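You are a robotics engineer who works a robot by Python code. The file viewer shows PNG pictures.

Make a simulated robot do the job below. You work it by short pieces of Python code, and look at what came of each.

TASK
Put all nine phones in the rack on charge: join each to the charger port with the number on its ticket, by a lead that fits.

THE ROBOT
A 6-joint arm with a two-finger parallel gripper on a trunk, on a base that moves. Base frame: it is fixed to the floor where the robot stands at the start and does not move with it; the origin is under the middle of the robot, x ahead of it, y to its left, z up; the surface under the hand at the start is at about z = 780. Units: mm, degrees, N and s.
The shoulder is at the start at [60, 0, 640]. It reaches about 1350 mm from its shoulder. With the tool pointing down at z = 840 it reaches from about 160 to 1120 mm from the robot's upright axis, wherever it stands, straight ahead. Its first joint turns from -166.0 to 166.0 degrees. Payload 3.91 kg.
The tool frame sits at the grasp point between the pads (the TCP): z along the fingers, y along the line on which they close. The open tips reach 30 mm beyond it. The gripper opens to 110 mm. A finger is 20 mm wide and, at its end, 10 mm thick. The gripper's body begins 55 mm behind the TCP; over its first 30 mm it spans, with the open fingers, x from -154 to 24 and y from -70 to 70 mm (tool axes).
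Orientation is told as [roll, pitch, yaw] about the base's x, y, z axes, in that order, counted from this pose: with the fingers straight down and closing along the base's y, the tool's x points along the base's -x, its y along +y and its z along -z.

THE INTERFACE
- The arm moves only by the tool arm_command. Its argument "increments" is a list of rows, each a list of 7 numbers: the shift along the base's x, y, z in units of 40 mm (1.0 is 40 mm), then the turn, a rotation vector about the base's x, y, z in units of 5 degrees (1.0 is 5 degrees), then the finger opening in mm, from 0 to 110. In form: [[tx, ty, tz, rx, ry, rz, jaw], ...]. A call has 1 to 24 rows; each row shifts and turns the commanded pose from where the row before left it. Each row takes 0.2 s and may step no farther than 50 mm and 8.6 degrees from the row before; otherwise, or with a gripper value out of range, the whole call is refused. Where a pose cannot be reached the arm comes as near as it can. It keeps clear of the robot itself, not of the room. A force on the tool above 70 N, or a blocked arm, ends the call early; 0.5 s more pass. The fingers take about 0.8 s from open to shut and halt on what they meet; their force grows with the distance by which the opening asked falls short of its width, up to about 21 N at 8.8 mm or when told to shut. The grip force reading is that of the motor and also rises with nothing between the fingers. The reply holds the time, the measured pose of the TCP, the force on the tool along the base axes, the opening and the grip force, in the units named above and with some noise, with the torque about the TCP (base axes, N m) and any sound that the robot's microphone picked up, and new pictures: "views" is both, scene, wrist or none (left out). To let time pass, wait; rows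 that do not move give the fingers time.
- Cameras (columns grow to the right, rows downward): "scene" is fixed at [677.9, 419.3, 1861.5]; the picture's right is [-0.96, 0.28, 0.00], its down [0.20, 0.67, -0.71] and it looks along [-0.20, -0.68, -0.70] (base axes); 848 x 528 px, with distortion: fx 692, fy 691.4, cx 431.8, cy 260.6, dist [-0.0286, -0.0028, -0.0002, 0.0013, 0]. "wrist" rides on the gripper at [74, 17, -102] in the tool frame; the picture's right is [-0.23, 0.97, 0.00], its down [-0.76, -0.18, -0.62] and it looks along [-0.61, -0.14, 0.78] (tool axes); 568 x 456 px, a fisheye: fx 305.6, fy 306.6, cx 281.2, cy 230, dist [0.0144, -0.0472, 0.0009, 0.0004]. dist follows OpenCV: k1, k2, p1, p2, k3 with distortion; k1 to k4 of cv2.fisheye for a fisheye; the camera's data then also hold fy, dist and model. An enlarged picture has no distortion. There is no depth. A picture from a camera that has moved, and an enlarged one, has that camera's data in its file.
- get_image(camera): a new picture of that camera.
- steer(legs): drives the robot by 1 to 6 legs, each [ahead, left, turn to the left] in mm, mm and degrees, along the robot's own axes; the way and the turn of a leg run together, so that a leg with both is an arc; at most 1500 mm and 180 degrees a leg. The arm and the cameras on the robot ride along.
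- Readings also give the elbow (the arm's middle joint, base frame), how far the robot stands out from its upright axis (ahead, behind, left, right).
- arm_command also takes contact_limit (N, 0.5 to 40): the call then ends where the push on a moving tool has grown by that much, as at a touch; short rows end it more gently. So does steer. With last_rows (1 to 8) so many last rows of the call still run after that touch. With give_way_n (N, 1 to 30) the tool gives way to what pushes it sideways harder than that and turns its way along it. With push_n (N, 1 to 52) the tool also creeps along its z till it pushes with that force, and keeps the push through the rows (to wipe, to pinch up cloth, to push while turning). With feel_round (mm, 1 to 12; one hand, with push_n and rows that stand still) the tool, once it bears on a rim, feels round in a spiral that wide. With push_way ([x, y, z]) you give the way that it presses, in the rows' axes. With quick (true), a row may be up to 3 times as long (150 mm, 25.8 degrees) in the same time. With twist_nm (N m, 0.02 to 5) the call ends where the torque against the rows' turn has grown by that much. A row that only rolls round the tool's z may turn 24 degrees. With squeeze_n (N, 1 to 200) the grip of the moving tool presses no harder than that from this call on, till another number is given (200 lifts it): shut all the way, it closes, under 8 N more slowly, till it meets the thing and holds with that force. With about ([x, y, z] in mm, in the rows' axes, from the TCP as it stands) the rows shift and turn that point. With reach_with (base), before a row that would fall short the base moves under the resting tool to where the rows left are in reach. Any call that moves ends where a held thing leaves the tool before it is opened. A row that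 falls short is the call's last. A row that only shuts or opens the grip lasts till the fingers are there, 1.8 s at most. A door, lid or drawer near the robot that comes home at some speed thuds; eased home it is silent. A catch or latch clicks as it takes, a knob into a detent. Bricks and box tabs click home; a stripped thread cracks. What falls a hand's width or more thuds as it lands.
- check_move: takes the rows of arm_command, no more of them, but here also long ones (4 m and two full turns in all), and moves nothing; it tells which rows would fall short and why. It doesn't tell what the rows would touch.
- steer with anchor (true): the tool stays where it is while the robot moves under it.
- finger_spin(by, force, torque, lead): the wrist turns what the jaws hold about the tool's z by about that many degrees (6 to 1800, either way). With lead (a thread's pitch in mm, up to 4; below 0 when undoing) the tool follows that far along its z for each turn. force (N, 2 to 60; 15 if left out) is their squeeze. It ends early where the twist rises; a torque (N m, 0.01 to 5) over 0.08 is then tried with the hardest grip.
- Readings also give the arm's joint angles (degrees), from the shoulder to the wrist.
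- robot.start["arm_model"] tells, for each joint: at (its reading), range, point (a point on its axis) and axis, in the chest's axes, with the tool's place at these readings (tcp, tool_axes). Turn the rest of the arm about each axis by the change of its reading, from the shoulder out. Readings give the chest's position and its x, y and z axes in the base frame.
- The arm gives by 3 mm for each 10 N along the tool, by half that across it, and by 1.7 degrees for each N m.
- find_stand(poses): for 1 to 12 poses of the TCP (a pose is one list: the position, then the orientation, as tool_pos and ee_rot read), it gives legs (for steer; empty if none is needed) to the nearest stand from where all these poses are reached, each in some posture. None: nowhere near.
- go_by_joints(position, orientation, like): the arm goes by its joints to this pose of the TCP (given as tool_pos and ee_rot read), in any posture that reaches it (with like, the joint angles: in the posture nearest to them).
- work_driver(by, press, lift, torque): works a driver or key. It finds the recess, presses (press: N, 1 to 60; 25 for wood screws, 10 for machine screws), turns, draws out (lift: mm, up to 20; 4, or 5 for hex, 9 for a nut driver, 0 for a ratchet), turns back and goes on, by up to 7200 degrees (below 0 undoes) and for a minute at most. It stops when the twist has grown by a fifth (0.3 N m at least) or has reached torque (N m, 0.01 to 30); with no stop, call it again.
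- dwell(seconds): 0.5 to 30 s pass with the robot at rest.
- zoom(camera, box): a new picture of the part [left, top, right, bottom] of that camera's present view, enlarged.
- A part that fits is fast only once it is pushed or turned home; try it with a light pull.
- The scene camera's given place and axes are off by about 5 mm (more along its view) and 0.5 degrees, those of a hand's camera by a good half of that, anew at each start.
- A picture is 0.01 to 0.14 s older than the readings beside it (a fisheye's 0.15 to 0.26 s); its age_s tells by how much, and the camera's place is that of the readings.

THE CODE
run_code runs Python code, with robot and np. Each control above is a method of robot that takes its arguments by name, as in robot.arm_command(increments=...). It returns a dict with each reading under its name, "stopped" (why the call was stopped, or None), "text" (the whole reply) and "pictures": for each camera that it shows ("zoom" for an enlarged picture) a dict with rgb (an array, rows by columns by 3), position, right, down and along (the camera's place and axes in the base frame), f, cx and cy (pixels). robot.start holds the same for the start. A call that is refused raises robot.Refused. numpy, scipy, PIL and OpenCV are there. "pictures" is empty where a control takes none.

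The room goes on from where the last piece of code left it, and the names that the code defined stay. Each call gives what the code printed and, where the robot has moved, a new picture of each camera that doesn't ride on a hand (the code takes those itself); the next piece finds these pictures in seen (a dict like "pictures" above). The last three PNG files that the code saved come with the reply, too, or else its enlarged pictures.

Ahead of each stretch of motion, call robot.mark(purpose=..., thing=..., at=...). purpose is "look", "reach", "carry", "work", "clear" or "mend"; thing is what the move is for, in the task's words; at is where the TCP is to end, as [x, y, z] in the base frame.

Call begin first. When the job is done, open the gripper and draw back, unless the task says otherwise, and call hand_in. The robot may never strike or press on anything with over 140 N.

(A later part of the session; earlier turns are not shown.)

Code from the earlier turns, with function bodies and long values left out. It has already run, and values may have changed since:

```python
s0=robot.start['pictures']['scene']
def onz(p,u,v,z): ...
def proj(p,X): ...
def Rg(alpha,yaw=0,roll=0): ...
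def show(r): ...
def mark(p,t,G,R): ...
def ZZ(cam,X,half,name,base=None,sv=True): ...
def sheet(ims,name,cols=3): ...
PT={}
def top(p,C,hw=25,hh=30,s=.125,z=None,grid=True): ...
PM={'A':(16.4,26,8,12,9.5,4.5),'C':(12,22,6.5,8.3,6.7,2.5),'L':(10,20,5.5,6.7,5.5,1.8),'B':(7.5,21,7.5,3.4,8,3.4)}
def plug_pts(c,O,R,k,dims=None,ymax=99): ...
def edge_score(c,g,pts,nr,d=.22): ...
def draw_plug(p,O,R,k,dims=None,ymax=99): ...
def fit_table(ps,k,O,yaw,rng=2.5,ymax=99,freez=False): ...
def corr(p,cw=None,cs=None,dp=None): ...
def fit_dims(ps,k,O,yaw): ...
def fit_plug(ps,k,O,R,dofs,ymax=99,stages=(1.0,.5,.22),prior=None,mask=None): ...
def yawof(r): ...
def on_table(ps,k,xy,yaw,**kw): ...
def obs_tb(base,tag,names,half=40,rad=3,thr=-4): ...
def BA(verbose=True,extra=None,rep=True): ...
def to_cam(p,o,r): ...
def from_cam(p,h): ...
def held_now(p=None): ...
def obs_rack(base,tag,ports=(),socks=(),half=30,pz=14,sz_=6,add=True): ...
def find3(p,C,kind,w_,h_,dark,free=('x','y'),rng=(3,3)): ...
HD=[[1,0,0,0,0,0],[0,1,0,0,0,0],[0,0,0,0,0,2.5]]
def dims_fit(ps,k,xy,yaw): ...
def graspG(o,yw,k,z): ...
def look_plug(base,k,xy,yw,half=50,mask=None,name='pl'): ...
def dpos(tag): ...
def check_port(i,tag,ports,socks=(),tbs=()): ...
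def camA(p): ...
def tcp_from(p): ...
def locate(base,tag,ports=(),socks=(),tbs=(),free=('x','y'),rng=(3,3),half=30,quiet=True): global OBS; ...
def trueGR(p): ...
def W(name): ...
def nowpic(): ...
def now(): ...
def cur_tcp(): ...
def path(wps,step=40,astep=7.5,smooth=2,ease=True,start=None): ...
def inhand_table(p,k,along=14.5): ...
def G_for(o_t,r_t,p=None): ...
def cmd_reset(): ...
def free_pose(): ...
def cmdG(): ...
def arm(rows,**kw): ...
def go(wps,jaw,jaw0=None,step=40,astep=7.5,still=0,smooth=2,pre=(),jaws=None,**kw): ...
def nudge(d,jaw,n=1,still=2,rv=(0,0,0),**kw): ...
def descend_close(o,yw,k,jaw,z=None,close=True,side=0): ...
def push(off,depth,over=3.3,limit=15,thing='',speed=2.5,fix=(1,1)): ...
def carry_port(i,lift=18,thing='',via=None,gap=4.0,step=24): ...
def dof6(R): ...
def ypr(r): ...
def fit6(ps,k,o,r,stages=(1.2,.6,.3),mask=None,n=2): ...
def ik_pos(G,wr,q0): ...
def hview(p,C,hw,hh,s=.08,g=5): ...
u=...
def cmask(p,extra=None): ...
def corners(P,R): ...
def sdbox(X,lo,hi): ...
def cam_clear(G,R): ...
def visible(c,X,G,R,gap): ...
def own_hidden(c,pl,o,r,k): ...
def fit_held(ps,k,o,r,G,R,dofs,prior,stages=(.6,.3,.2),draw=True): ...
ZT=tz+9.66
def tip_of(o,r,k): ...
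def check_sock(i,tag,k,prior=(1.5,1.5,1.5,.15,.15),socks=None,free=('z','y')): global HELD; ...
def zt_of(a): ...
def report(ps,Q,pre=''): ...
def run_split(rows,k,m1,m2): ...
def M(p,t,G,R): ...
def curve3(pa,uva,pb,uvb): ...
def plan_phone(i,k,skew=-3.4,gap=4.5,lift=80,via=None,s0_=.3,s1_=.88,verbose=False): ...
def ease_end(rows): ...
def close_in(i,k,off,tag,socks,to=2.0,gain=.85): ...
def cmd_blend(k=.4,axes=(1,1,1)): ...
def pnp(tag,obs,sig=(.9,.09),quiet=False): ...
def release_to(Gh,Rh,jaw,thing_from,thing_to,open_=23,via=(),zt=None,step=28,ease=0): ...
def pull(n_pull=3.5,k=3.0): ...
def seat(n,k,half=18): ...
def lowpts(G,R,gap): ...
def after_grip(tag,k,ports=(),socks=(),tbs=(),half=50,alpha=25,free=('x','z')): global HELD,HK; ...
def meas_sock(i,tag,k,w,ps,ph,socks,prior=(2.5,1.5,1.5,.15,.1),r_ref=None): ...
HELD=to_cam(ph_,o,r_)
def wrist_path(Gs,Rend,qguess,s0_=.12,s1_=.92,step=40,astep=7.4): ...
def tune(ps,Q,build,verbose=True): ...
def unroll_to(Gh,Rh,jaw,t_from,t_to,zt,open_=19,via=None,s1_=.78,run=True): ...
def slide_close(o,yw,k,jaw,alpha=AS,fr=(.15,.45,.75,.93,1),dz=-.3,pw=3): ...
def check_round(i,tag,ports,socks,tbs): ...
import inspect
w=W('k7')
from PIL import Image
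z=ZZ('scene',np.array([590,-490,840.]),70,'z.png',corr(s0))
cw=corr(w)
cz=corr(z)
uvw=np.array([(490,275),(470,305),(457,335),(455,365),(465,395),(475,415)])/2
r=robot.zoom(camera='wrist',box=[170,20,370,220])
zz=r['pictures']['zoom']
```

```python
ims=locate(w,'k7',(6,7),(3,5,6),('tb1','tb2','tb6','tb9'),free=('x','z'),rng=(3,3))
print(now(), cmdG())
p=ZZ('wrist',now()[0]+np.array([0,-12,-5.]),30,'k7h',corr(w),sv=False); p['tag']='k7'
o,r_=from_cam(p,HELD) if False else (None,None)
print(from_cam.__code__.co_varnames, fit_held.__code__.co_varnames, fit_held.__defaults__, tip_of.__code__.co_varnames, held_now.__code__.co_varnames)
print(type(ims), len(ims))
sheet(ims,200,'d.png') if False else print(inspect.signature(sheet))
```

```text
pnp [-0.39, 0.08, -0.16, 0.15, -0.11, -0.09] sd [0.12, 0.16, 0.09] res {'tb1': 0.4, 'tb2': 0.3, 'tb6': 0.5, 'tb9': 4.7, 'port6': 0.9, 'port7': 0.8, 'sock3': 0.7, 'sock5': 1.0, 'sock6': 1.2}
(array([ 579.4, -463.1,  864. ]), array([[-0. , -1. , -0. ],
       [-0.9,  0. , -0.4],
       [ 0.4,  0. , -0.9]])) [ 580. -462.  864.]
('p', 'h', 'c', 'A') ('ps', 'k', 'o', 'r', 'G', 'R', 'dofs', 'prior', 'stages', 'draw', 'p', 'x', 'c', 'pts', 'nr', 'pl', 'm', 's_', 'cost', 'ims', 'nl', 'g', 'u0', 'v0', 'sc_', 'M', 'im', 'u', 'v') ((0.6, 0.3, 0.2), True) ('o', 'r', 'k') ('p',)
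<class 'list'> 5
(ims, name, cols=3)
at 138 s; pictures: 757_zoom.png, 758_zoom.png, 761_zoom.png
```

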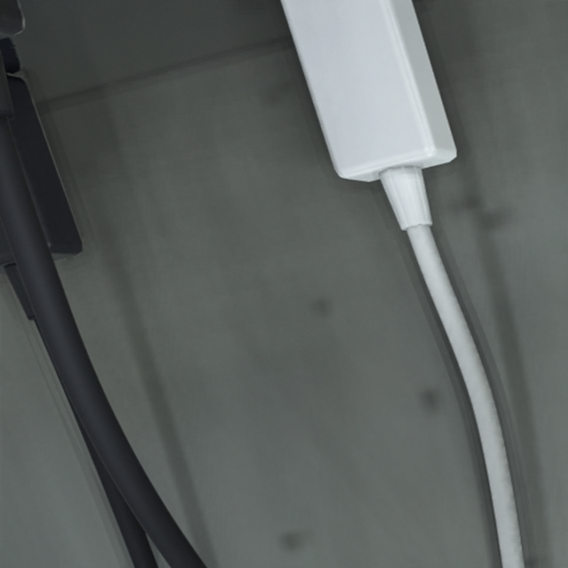

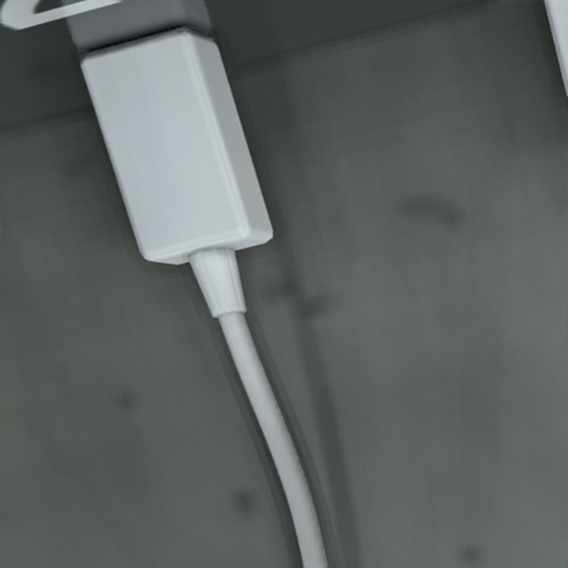

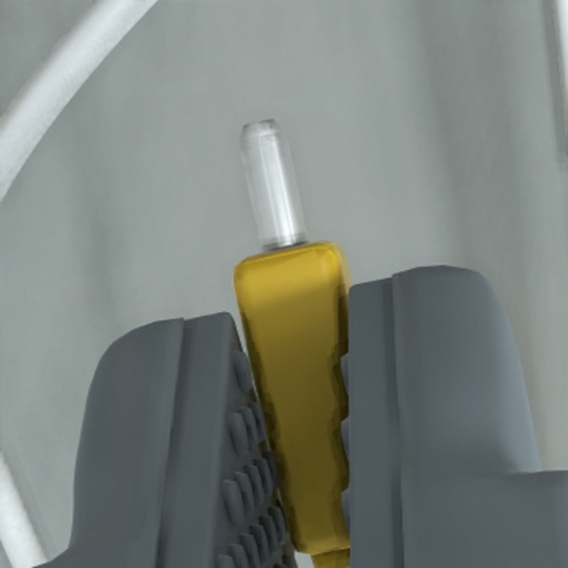

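```python
o,r_=from_cam(p,HELD)
G,R=now()
print(o,ypr(r_),tip_of(o,r_,'B'), PM['B'])
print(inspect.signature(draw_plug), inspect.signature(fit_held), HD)
res=fit_held([p],'B',o,r_,G,R,HD,(2,2,0.15),stages=(0.4,0.2))
print(res[:4] if len(res)>3 else res)
sheet(res[-1],'d.png',1)
```

```text
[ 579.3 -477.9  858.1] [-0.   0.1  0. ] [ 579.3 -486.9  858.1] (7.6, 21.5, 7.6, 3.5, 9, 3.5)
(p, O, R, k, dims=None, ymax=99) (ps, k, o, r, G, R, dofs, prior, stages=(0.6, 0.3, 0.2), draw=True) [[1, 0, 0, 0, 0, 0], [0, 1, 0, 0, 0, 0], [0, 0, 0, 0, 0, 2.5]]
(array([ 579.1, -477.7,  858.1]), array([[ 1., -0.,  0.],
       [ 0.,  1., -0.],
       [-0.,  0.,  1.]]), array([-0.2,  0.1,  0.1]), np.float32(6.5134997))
at 138 s; pictures: d.png
```

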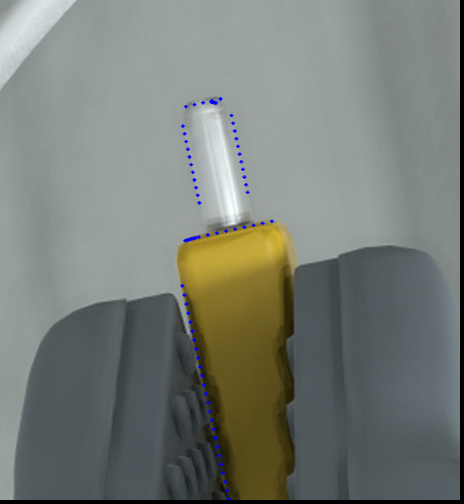

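```python
np.set_printoptions(precision=2,suppress=True)
print(PT['sock3'], now()[0], cmdG())
o_t=PT['sock3']+np.array([0,9+5,0]); Gt,Rt=G_for(o_t,np.eye(3))
print(Gt)
G0,R0=now()
mark('carry','yellow lead, round plug to phone 3',Gt,Rt)
r=go([(np.array([590,-464,888.]),Rt),(np.array([614,-492,888.]),Rt),(Gt+np.array([0,6,3.]),Rt),(Gt,Rt)],0,step=18,still=4)
off,*rest=check_round(3,'k8',(6,7),(3,5,6),('tb1','tb2','tb6'))
```

```text
[ 615.96 -552.37  861.94] [ 579.41 -463.11  864.01] [ 580. -462.  864.]
[ 616.07 -523.6   867.81]
t 140.5 stop None G [626.73, -522.77, 870.22] rot [0.0, 25.1, 89.9] F [0.2, -0.2, 0.5] T [-0.01, 0.0, -0.01] gap 7.3 21.4 q [37.5, 11.6, 0.0, 97.1, -23.5, 57.5, -117.1]
   > mean force: [0.14, -0.17, -0.09]
   > joints allow a turn about the tool's z of: [290.0, -50.0]
   off target [0.23, -0.0, -0.4] [-0.11, 0.01, -0.07] 11 rows
pnp [-0.38, -0.11, 0.81, 0.02, -0.03, 0.0] sd [0.23, 0.25, 0.72] res {'tb6': 0.5, 'sock3': 0.1}
tip off [-0.27, 4.84, 0.46] rot [ 0.12 -0.09 -0.02] slip [-0.19, -0.09, 0.08]
at 141 s; pictures: scene, k8.png, d.png
```

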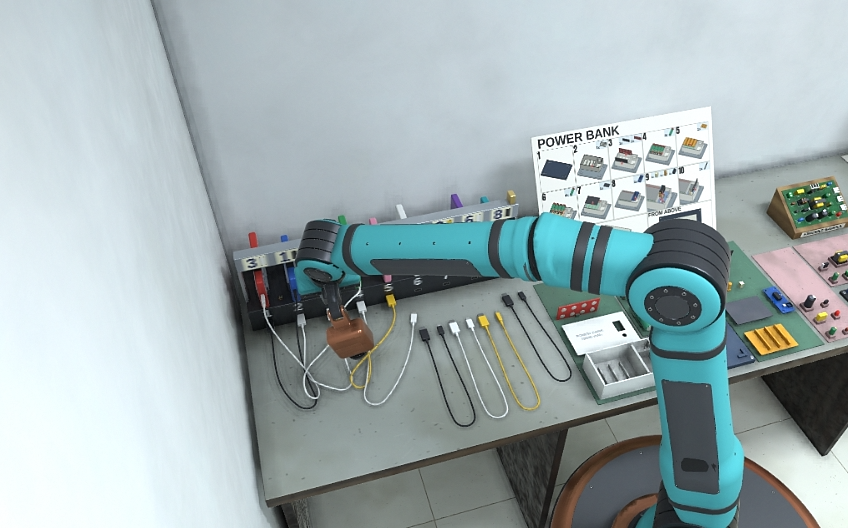

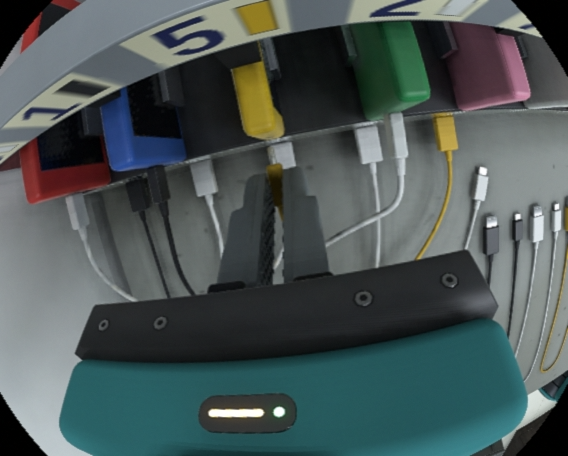

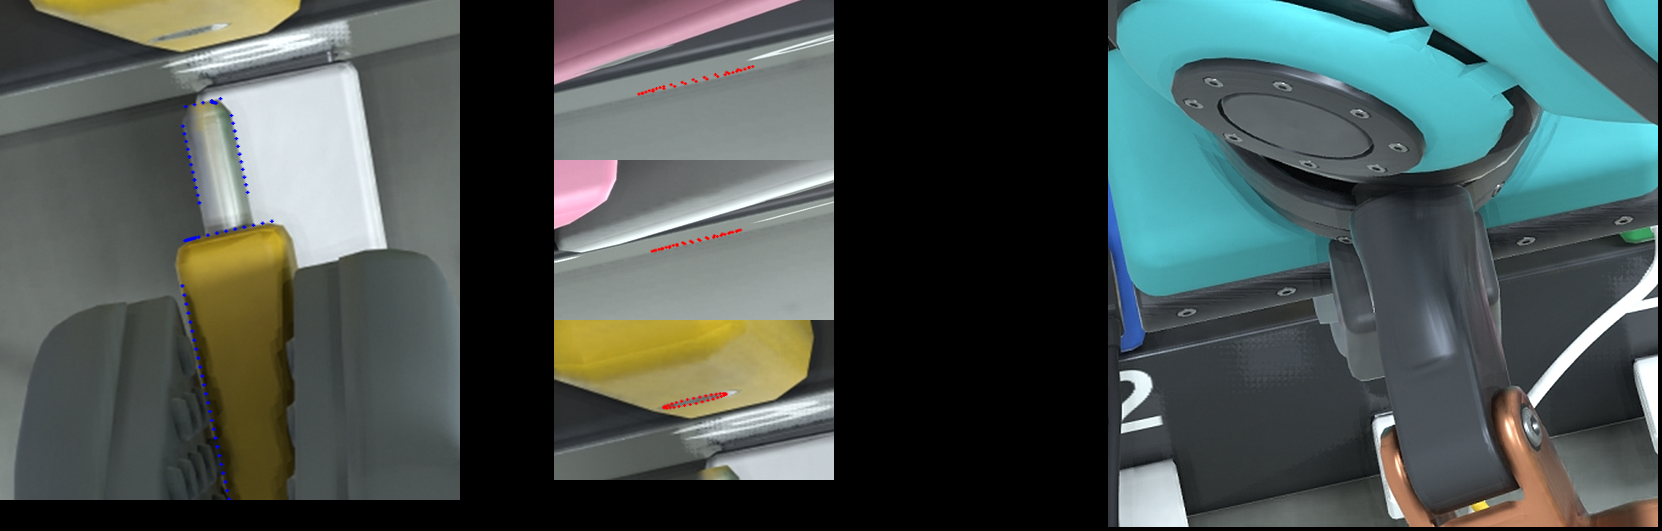

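```python
w8=W('k8b')
locate(w8,'k8b',(),(3,),('tb6',),free=('x','y'))
p=ZZ('wrist',PT['sock3']+np.array([0,4,0.]),18,'k8z',corr(w8),sv=False); p['tag']='k8b'
import cv2
im=cv2.resize(p['rgb'],None,fx=2,fy=2,interpolation=cv2.INTER_CUBIC).copy()
c=corr(p)
o,r_=from_cam(p,HELD)
for t in np.arange(0,22,1.0):
    u=proj(c,o+r_@np.array([0,-t,0])); cv2.circle(im,(int(u[0]*2+.5),int(u[1]*2+.5)),2,(255,0,0),-1)
u=proj(c,PT['sock3']); cv2.circle(im,(int(u[0]*2+.5),int(u[1]*2+.5)),3,(0,255,0),-1)
Image.fromarray(im).save('d.png')
print(tip_of(o,r_,'B')-PT['sock3'])
```

```text
pnp [-0.38, -0.11, 0.81, 0.02, -0.03, 0.0] sd [0.23, 0.25, 0.72] res {'tb6': 0.5, 'sock3': 0.1}
Traceback (most recent call last):
  File "code111", line 9, in <module>
    u=proj(c,o+r_@np.array([0,-t,0])); cv2.circle(im,(int(u[0]*2+.5),int(u[1]*2+.5)),2,(255,0,0),-1)
                                                      ~~~^^^^^^^^^^^
TypeError: only length-1 arrays can be converted to Python scalars
at 141 s; pictures: k8b.png
```

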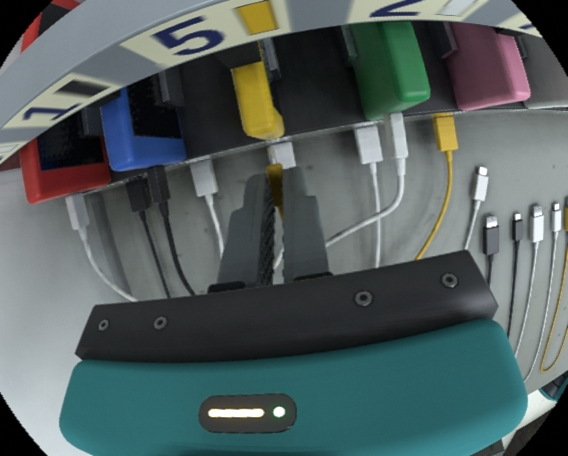

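```python
im=cv2.resize(p['rgb'],None,fx=2,fy=2,interpolation=cv2.INTER_CUBIC).copy()
for t in np.arange(0,22,1.0):
    u=np.ravel(proj(c,o+r_@np.array([0,-t,0]))); cv2.circle(im,(int(u[0]*2+.5),int(u[1]*2+.5)),2,(255,0,0),-1)
u=np.ravel(proj(c,PT['sock3'])); cv2.circle(im,(int(u[0]*2+.5),int(u[1]*2+.5)),3,(0,255,0),-1)
Image.fromarray(im).save('d.png')
print(tip_of(o,r_,'B')-PT['sock3'])
```

```text
[-0.1   4.93  0.46]
at 141 s; pictures: d.png
```

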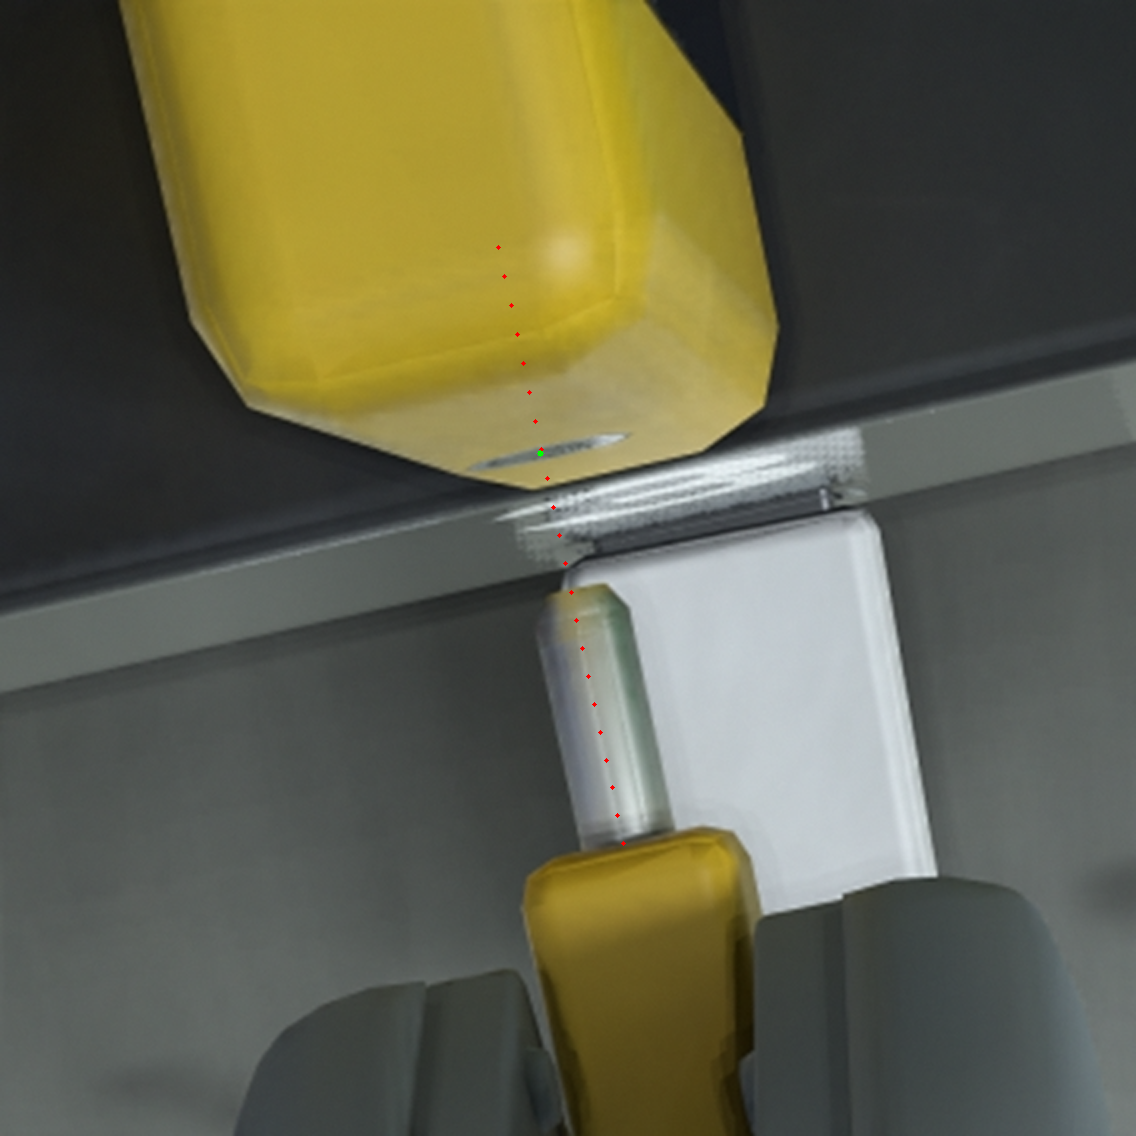

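```python
push(np.array([-0.05,4.9,0.3]),9,over=3,limit=14,thing='yellow lead, round plug into phone 3')
w=W('k9')
p=ZZ('wrist',PT['sock3']+np.array([0,8,0.]),30,'k9z',corr(w))
```

```text
t 142.7 stop None G [627.13, -537.7, 870.14] rot [0.0, 24.6, 89.9] F [0.5, 8.1, -0.6] T [0.21, -0.02, 0.02] gap 7.3 20.6 q [38.6, 12.5, 0.0, 95.9, -22.6, 57.6, -118.6]
   > mean force: [0.29, 7.6, -0.73]
   > joints allow a turn about the tool's z of: [290.0, -50.0]
   > heard: snap
   went [0.29, -14.88, -1.88] needed 13.9
at 143 s; pictures: scene, k9.png, k9z.png
```

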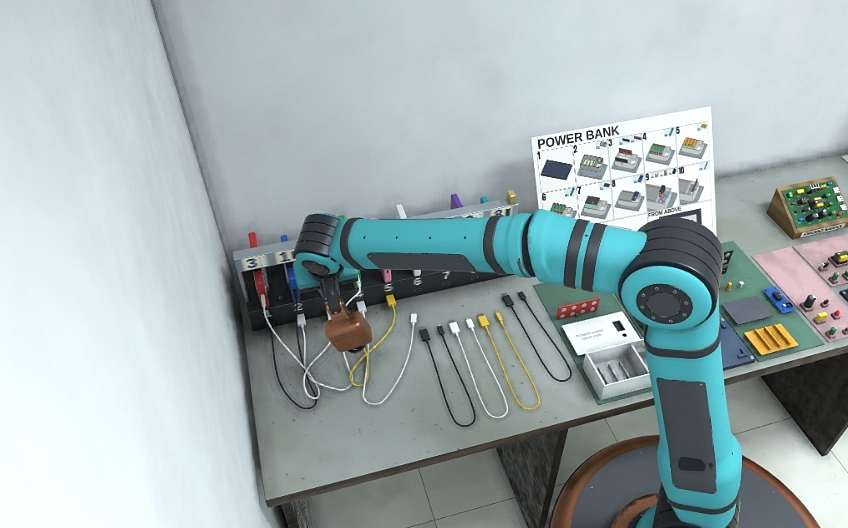

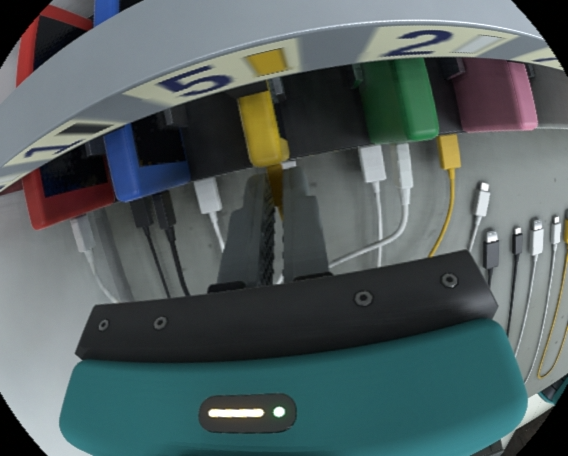

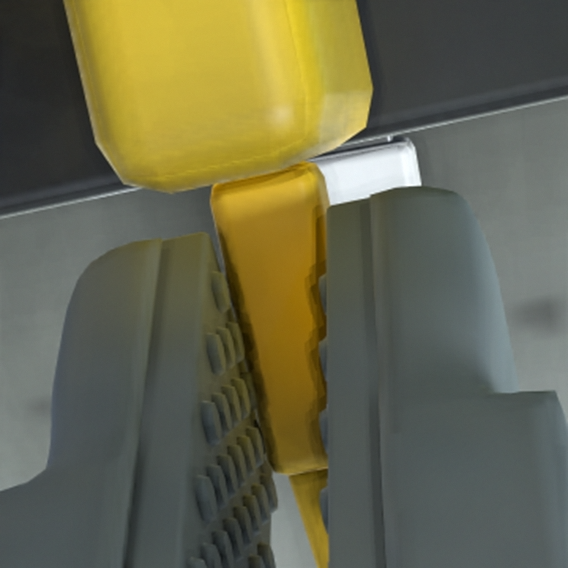

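```python
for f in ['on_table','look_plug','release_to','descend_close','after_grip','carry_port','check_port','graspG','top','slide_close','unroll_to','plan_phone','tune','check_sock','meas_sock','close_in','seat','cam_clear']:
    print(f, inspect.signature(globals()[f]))
pull(2.5,3.0)
ps=ZZ('scene',np.array([370,-450,780.]),90,'t1',corr(s0),sv=False); ps['tag']='t1'
im=top(corr(ps),np.array([370,-430,783.]),130,100,4)
print(type(im))
Image.fromarray(im if isinstance(im,np.ndarray) else im[0]).save('top.png')
```

```text
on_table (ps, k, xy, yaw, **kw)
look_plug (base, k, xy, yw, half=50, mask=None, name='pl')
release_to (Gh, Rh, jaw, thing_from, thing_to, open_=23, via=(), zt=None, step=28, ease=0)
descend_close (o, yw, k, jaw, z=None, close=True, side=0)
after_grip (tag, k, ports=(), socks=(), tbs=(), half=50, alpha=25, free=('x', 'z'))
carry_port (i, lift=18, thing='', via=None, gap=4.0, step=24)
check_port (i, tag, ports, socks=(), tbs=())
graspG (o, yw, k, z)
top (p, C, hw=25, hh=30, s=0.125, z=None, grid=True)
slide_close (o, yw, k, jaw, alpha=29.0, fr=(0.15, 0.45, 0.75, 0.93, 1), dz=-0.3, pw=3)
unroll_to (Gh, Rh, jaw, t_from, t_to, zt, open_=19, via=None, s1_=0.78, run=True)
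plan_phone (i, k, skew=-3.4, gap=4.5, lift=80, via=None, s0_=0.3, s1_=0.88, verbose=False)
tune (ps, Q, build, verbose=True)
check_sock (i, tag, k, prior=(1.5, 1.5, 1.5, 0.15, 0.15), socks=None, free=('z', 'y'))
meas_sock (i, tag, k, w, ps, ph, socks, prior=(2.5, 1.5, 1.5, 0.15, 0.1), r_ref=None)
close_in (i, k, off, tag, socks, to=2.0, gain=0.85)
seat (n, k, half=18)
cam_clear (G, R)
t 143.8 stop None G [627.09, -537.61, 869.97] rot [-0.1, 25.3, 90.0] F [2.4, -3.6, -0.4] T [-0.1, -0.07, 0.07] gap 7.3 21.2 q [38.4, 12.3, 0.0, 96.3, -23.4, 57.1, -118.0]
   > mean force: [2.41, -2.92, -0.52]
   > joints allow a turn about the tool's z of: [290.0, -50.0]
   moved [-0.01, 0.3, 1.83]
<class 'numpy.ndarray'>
at 144 s; pictures: scene, top.png
```

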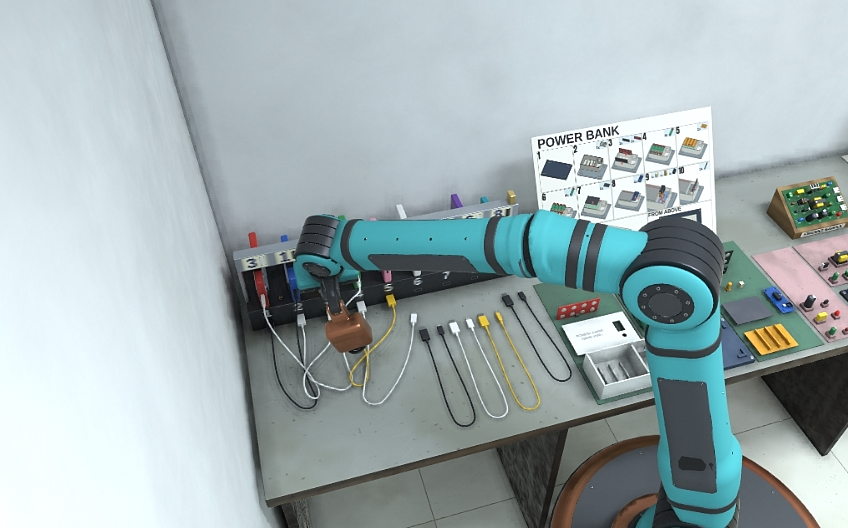

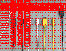

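```python
ps=ZZ('scene',np.array([370,-440,780.]),110,'t1',corr(s0),sv=False); ps['tag']='t1'
im=top(corr(ps),np.array([370,-440,783.]),130,100,0.22,grid=False)
Image.fromarray(im).save('top.png')
p7=ZZ('scene',np.array([385,-448,783.]),26,'t2',corr(s0),sv=False); p7['tag']='t2'
res=on_table([p7],'A',(385,-455),0)
print([x for x in res if not isinstance(x,list)])
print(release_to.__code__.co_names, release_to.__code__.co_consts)
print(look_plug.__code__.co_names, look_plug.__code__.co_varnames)
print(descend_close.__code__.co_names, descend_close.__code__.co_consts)
```

```text
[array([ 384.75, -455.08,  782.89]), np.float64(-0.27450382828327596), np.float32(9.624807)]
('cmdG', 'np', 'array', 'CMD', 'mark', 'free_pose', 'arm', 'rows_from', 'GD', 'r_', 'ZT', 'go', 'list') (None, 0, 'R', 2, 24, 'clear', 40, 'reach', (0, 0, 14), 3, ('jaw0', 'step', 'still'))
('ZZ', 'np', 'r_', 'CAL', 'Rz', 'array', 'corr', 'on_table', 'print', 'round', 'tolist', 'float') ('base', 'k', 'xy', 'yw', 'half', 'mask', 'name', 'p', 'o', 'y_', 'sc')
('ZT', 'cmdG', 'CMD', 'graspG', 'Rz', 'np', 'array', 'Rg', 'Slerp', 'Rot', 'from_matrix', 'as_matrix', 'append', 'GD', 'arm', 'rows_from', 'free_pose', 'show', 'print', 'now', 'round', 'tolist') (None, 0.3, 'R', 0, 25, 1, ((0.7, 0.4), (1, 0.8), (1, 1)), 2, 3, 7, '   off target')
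at 144 s; pictures: top.png
```

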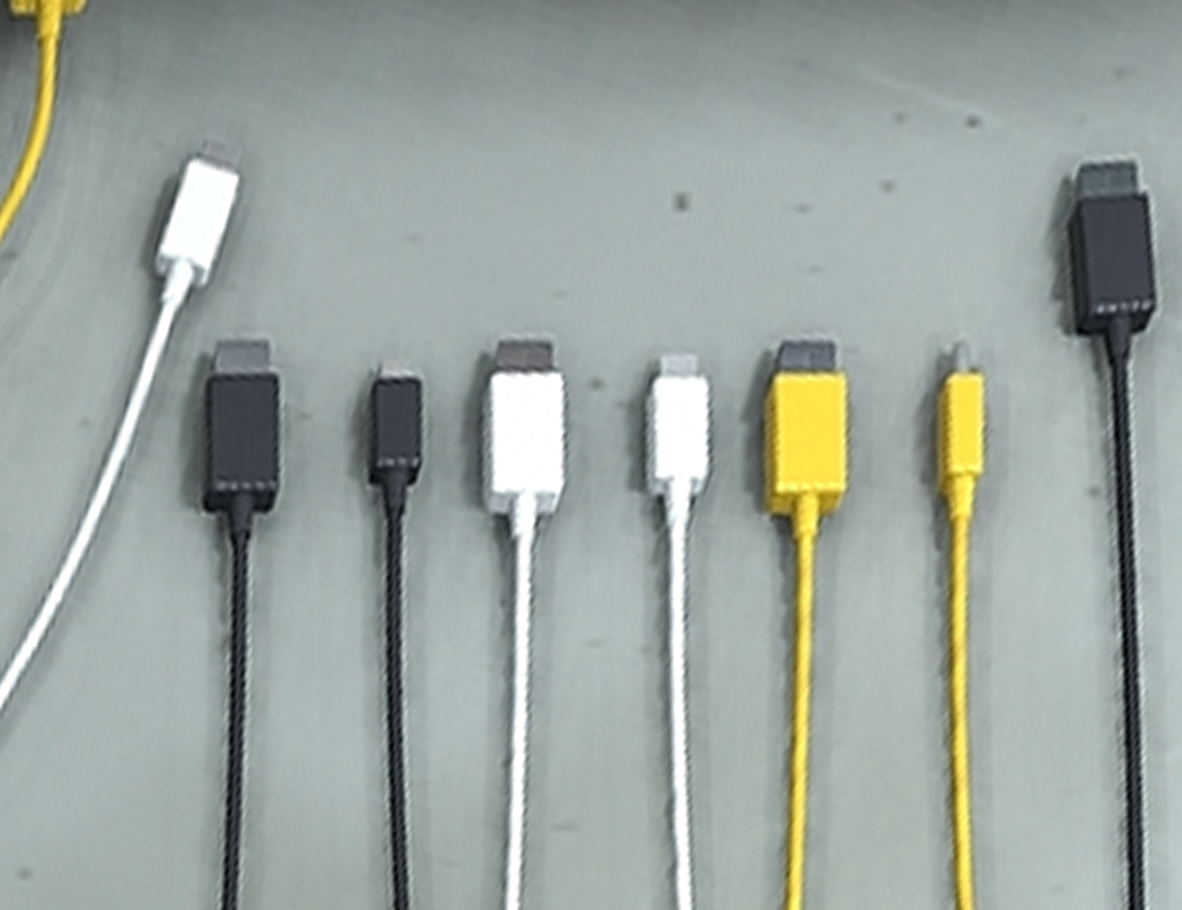

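```python
oA,yA=res[0],float(res[1])
Gh=graspG(oA,yA,'A',802)
print(Gh)
Gh,Rh=(Gh if isinstance(Gh,tuple) else (Gh,Rg(25,yA,0)))
print(Gh,Rh)
G0,R0=now()
for t in (0,12,24): print(cam_clear(G0-t*R0[:,2],R0))
```

```text
[ 384.82 -440.58  802.  ]
[ 384.82 -440.58  802.  ] [[-0.   -1.   -0.  ]
 [-0.91  0.   -0.42]
 [ 0.42  0.   -0.91]]
{'phones': 106.5, 'base': 178.3, 'stand': 430.1}
{'phones': 117.1, 'base': 189.1, 'stand': 430.1}
{'phones': 127.7, 'base': 200.0, 'stand': 430.1}
at 144 s; pictures: none, as the robot has not moved
```

```python
r=release_to(Gh,Rh,22,'yellow lead, round plug in phone 3','white lead, big plug for port 6',open_=14,via=[(np.array([590,-505,903.]),Rh),(np.array([480,-465,885.]),Rh),(np.array([400,-443,835.]),Rh)],step=34)
w=W('m1')
ims=locate(w,'m1',(6,7,8,9),(5,6,7,8),('tb4','tb5'),free=('x','z'))
print(now()[0],cmdG())
out=look_plug(w,'A',oA[:2],yA)
print(type(out),len(out))
```

```text
t 148.7 stop None G [394.56, -439.78, 805.29] rot [0.2, 24.9, 89.8] F [0.4, -0.7, -0.2] T [-0.03, -0.02, -0.03] gap 22.3 0.0 q [46.8, -7.4, 0.0, 126.0, -24.0, 45.4, -122.0]
   > mean force: [0.01, 0.22, -0.39]
   > joints allow a turn about the tool's z of: [290.0, -50.0]
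   off target [-1.12, -0.49, 0.53] [0.08, 0.21, 0.15] 13 rows
pnp [-0.07, 0.56, 0.09, 0.09, -0.05, 0.03] sd [0.28, 0.25, 0.18] res {'tb4': 2.2, 'tb5': 0.3, 'port6': 0.9, 'sock5': 0.3}
[ 383.75 -440.27  802.66] [ 384.82 -440.58  802.  ]
plug [384.82, -454.9, 782.89] 0.3 11.1
<class 'tuple'> 3
at 149 s; pictures: scene, m1.png
```

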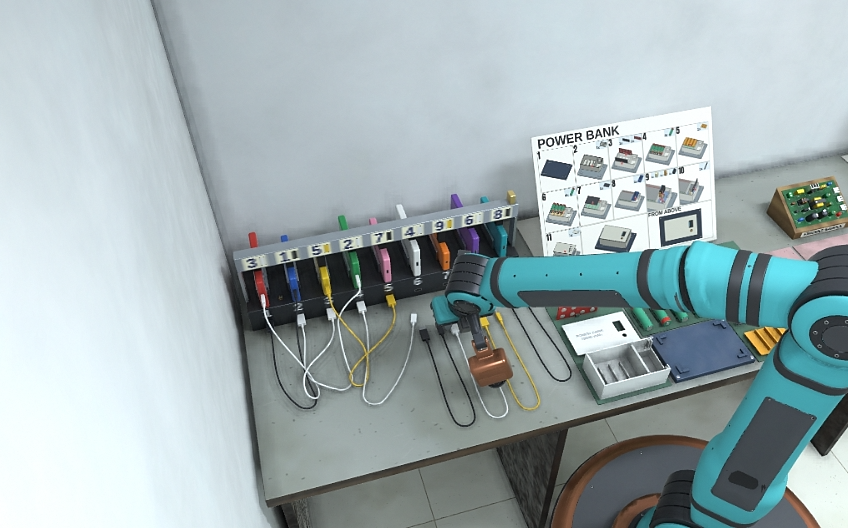

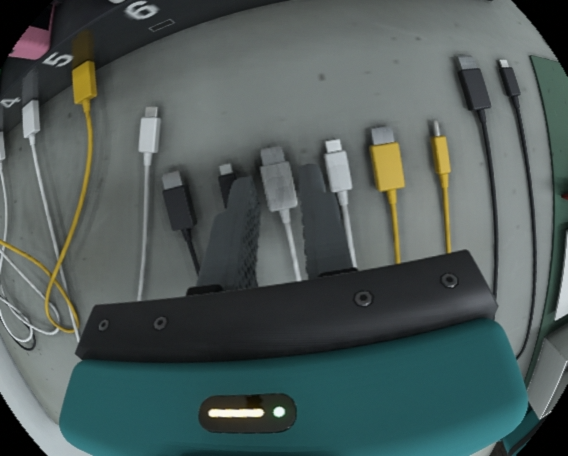

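```python
oA,yA=out[0],float(out[1])
mark('reach','white lead, big plug for port 6',graspG(oA,yA,'A',ZT-.6),Rg(25,yA,0))
descend_close(oA,yA,'A',21,z=ZT-.6)
x=after_grip('m2','A',(6,),(5,),('tb4','tb5'))
```

```text
Traceback (most recent call last):
  File "code118", line 1, in <module>
    oA,yA=out[0],float(out[1])
                 ~~~~~^^^^^^^^
TypeError: only length-1 arrays can be converted to Python scalars
at 149 s; pictures: none, as the robot has not moved
```

```python
print([type(x) for x in out])
oA,yA=out[1],float(out[2])
print(oA,yA)
assert abs(oA[0]-384.8)<1 and abs(yA)<2
mark('reach','white lead, big plug for port 6',graspG(oA,yA,'A',ZT-.6),Rg(25,yA,0))
descend_close(oA,yA,'A',21,z=ZT-.6)
x=after_grip('m2','A',(6,),(5,),('tb4','tb5'))
```

```text
[<class 'dict'>, <class 'numpy.ndarray'>, <class 'numpy.float64'>]
[ 384.82 -454.9   782.89] 0.33518524062535643
t 150.6 stop None G [395.39, -438.62, 791.24] rot [-0.2, 24.8, 90.3] F [1.2, -0.6, 1.2] T [0.01, -0.02, -0.01] gap 15.3 20.9 q [46.8, -7.0, 0.0, 127.2, -24.4, 43.5, -121.7]
   > mean force: [0.21, -0.34, 1.0]
   > joints allow a turn about the tool's z of: [290.0, -50.0]
   off target [-0.8, 0.79, 0.57]
pnp [-1.05, 0.98, 1.04, 0.14, -0.37, 0.05] sd [0.43, 0.32, 0.33] res {'tb4': 3.3, 'tb5': 1.5, 'port6': 1.9, 'sock5': 0.5}
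above touch 1.17 Fz 1.0
on table [383.55, -454.3, 782.89] yaw 0.5 tool yaw 0.5 sc 9.2 G-o [0.5, 16.04, 5.9]
HELD [-3.77, -34.8, 153.75]
at 151 s; pictures: scene, m2.png, e.png
```

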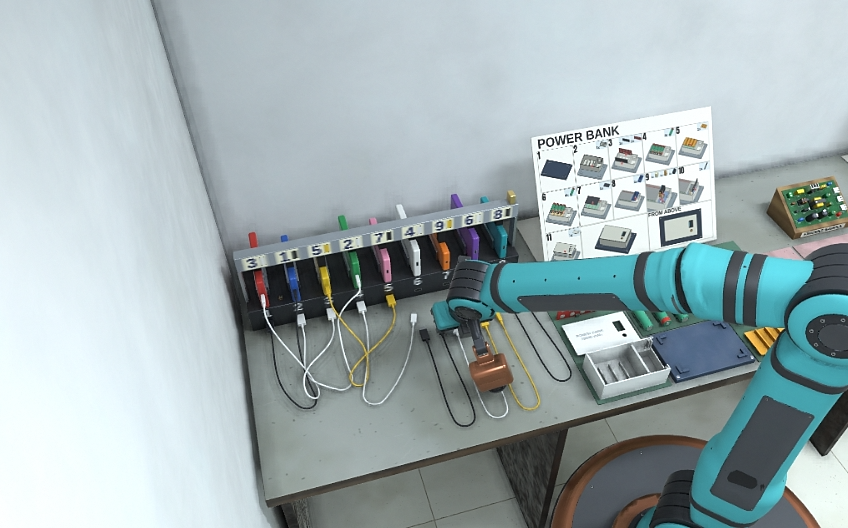

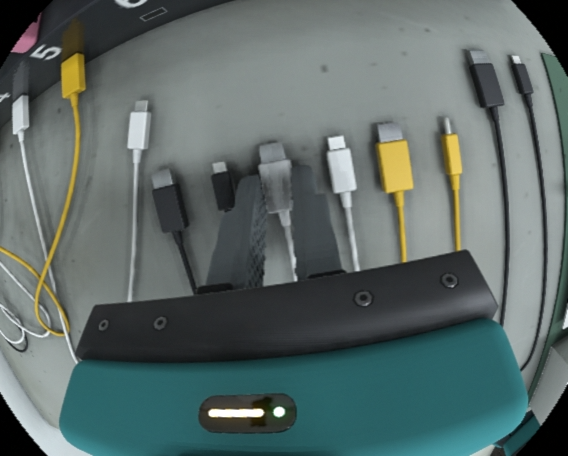

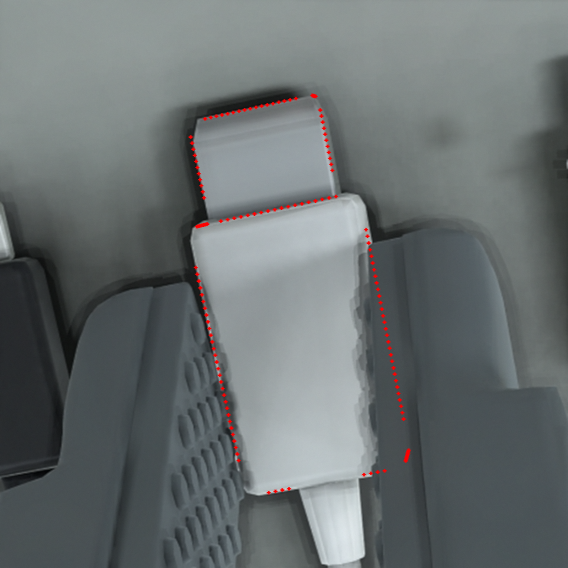

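```python
carry_port(6,lift=18,thing='white lead, big plug to port 6',gap=4.5)
off,r_=check_port(6,'m3',(6,7,8),(5,6,7),('tb1','tb5'))
```

```text
t 152.7 stop None G [440.69, -522.03, 809.48] rot [-0.5, 24.8, 89.6] F [0.2, 0.0, -0.8] T [0.0, 0.0, 0.01] gap 15.3 20.8 q [49.3, 1.0, 0.0, 116.9, -22.4, 44.6, -125.4]
   > mean force: [0.01, -0.14, -0.28]
   > joints allow a turn about the tool's z of: [290.0, -40.0]
   off target [0.24, -1.08, 1.29] [-0.06, 0.08, -0.1] 10 rows
pnp [-0.63, 0.84, 0.51, 0.11, -0.06, 0.04] sd [0.1, 0.12, 0.11] res {'tb1': 0.3, 'tb5': 0.7, 'port6': 1.1, 'port7': 1.2, 'port8': 0.4, 'sock6': 0.6, 'sock7': 1.1}
tip off [-0.19, 4.63, 1.83] rot [ 0.04  0.02 -0.23] slip [0.1, 0.07, -0.07]
at 153 s; pictures: scene, m3.png, d.png
```

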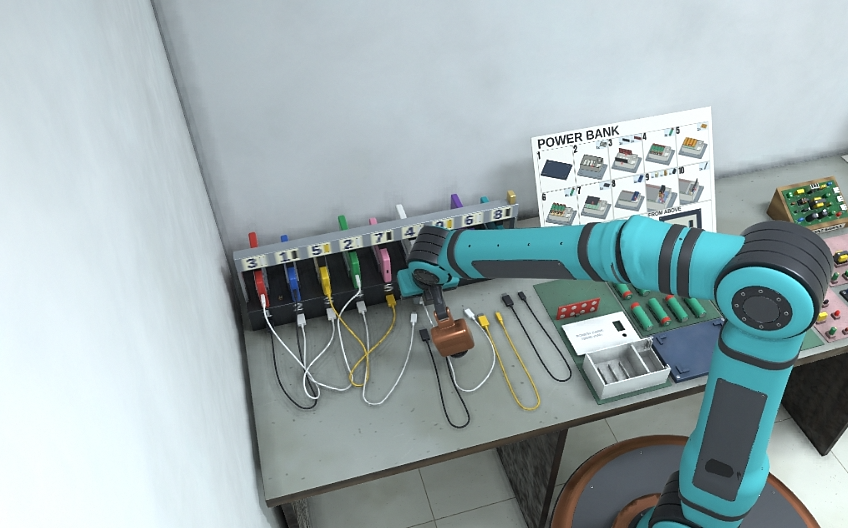

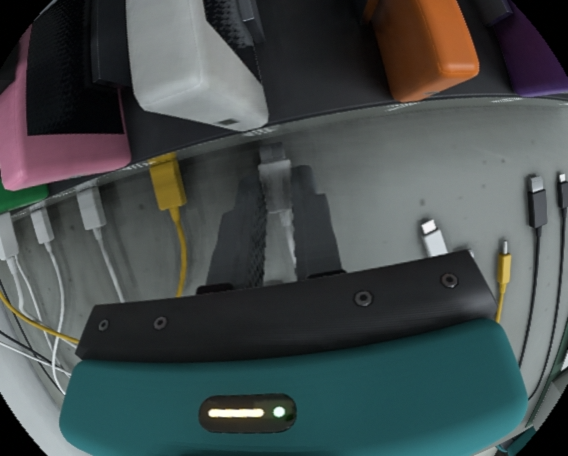

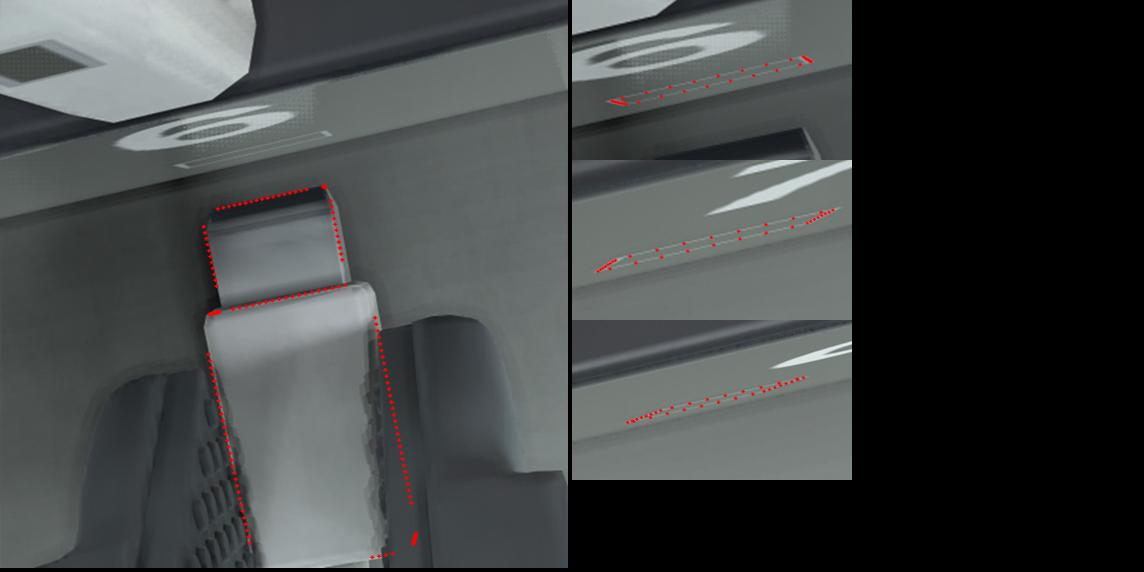

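```python
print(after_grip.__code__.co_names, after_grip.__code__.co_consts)
w=W('m3b'); locate(w,'m3b',(6,7,8),(6,7),('tb1','tb5'),free=('x','y'))
p=ZZ('wrist',PT['port6']+np.array([0,14,0.]),30,'m3z',corr(w),sv=False); p['tag']='m3b'
o,r_=from_cam(p,HELD); G,R=now()
print(G-o, G, cmdG(), corr(p)['position']-G, tip_of(o,r_,'A')-PT['port6'])
ps=ZZ('scene',PT['port6']+np.array([0,14,0.]),22,'m3s',corr(s0))
```

```text
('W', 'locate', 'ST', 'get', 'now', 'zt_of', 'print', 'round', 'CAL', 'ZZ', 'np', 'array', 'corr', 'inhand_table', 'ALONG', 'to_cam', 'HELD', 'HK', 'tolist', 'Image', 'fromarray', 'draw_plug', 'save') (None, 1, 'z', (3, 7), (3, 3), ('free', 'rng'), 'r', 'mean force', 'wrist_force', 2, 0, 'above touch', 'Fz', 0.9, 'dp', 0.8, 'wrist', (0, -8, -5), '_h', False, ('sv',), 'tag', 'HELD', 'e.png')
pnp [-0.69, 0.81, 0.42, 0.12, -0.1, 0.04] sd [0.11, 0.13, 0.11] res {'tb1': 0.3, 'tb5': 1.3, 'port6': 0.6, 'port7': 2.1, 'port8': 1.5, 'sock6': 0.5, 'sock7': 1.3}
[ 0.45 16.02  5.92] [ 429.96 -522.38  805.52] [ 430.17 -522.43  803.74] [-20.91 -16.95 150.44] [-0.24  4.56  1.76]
at 153 s; pictures: m3b.png, m3s.png
```

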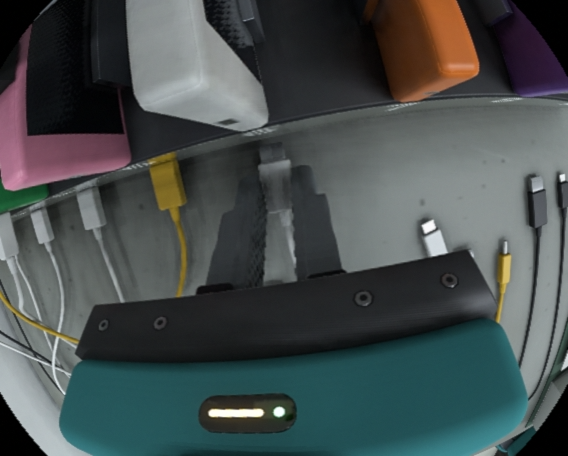

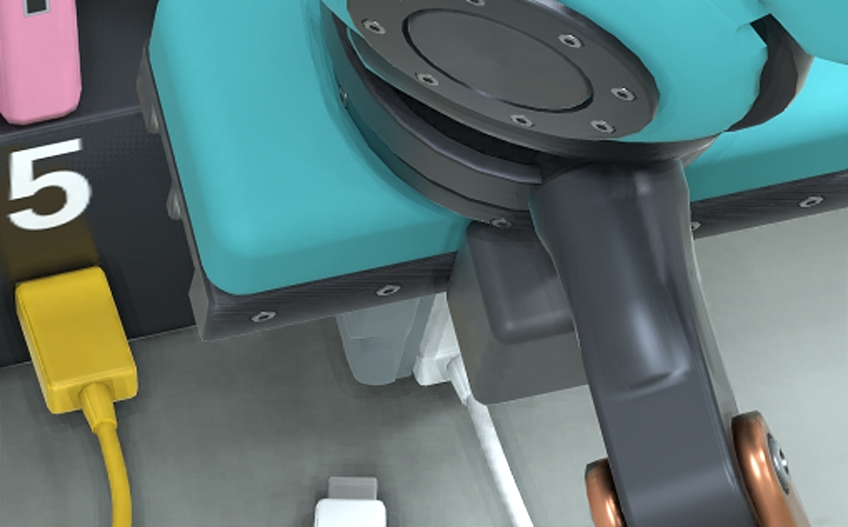

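```python
push(np.array([-0.2,4.6,1.8]),9.2,over=3,limit=15,thing='white lead, big plug into port 6')
```

```text
t 154.9 stop None G [441.52, -535.49, 807.19] rot [-0.5, 24.2, 89.8] F [-0.2, 15.4, 2.6] T [0.35, 0.01, 0.06] gap 15.2 20.9 q [50.3, 2.3, 0.0, 115.6, -21.3, 44.7, -127.2]
   > mean force: [-0.78, 12.7, 2.71]
   > joints allow a turn about the tool's z of: [300.0, -40.0]
   > heard: snap
   went [1.36, -14.86, -2.8] needed 13.8
at 155 s; pictures: scene
```

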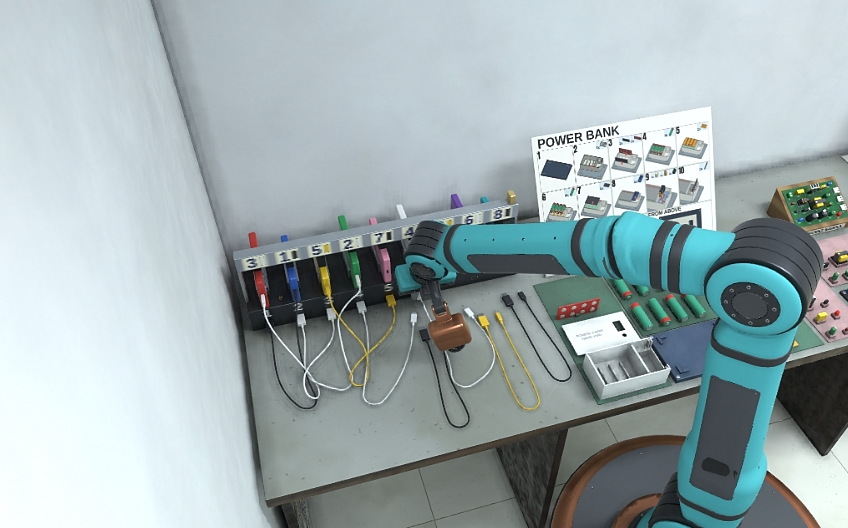

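```python
pull()
w=W('m4')
p=ZZ('wrist',PT['port6']+np.array([0,8,0.]),30,'m4z',corr(w))
ps=ZZ('scene',np.array([410,-440,780.]),100,'t1',corr(s0),sv=False); ps['tag']='t1'
Image.fromarray(top(corr(ps),np.array([410,-440,783.]),120,100,0.22,grid=False)).save('top.png')
```

```text
t 156.0 stop None G [440.49, -535.17, 806.85] rot [-0.5, 25.2, 89.6] F [2.5, -7.3, 2.0] T [-0.29, -0.04, 0.06] gap 15.2 20.3 q [50.0, 1.9, 0.0, 116.2, -22.7, 43.8, -125.8]
   > mean force: [1.98, -5.8, 1.69]
   > joints allow a turn about the tool's z of: [300.0, -40.0]
   moved [-1.03, 1.85, -0.04]
at 156 s; pictures: scene, m4.png, m4z.png, top.png
```

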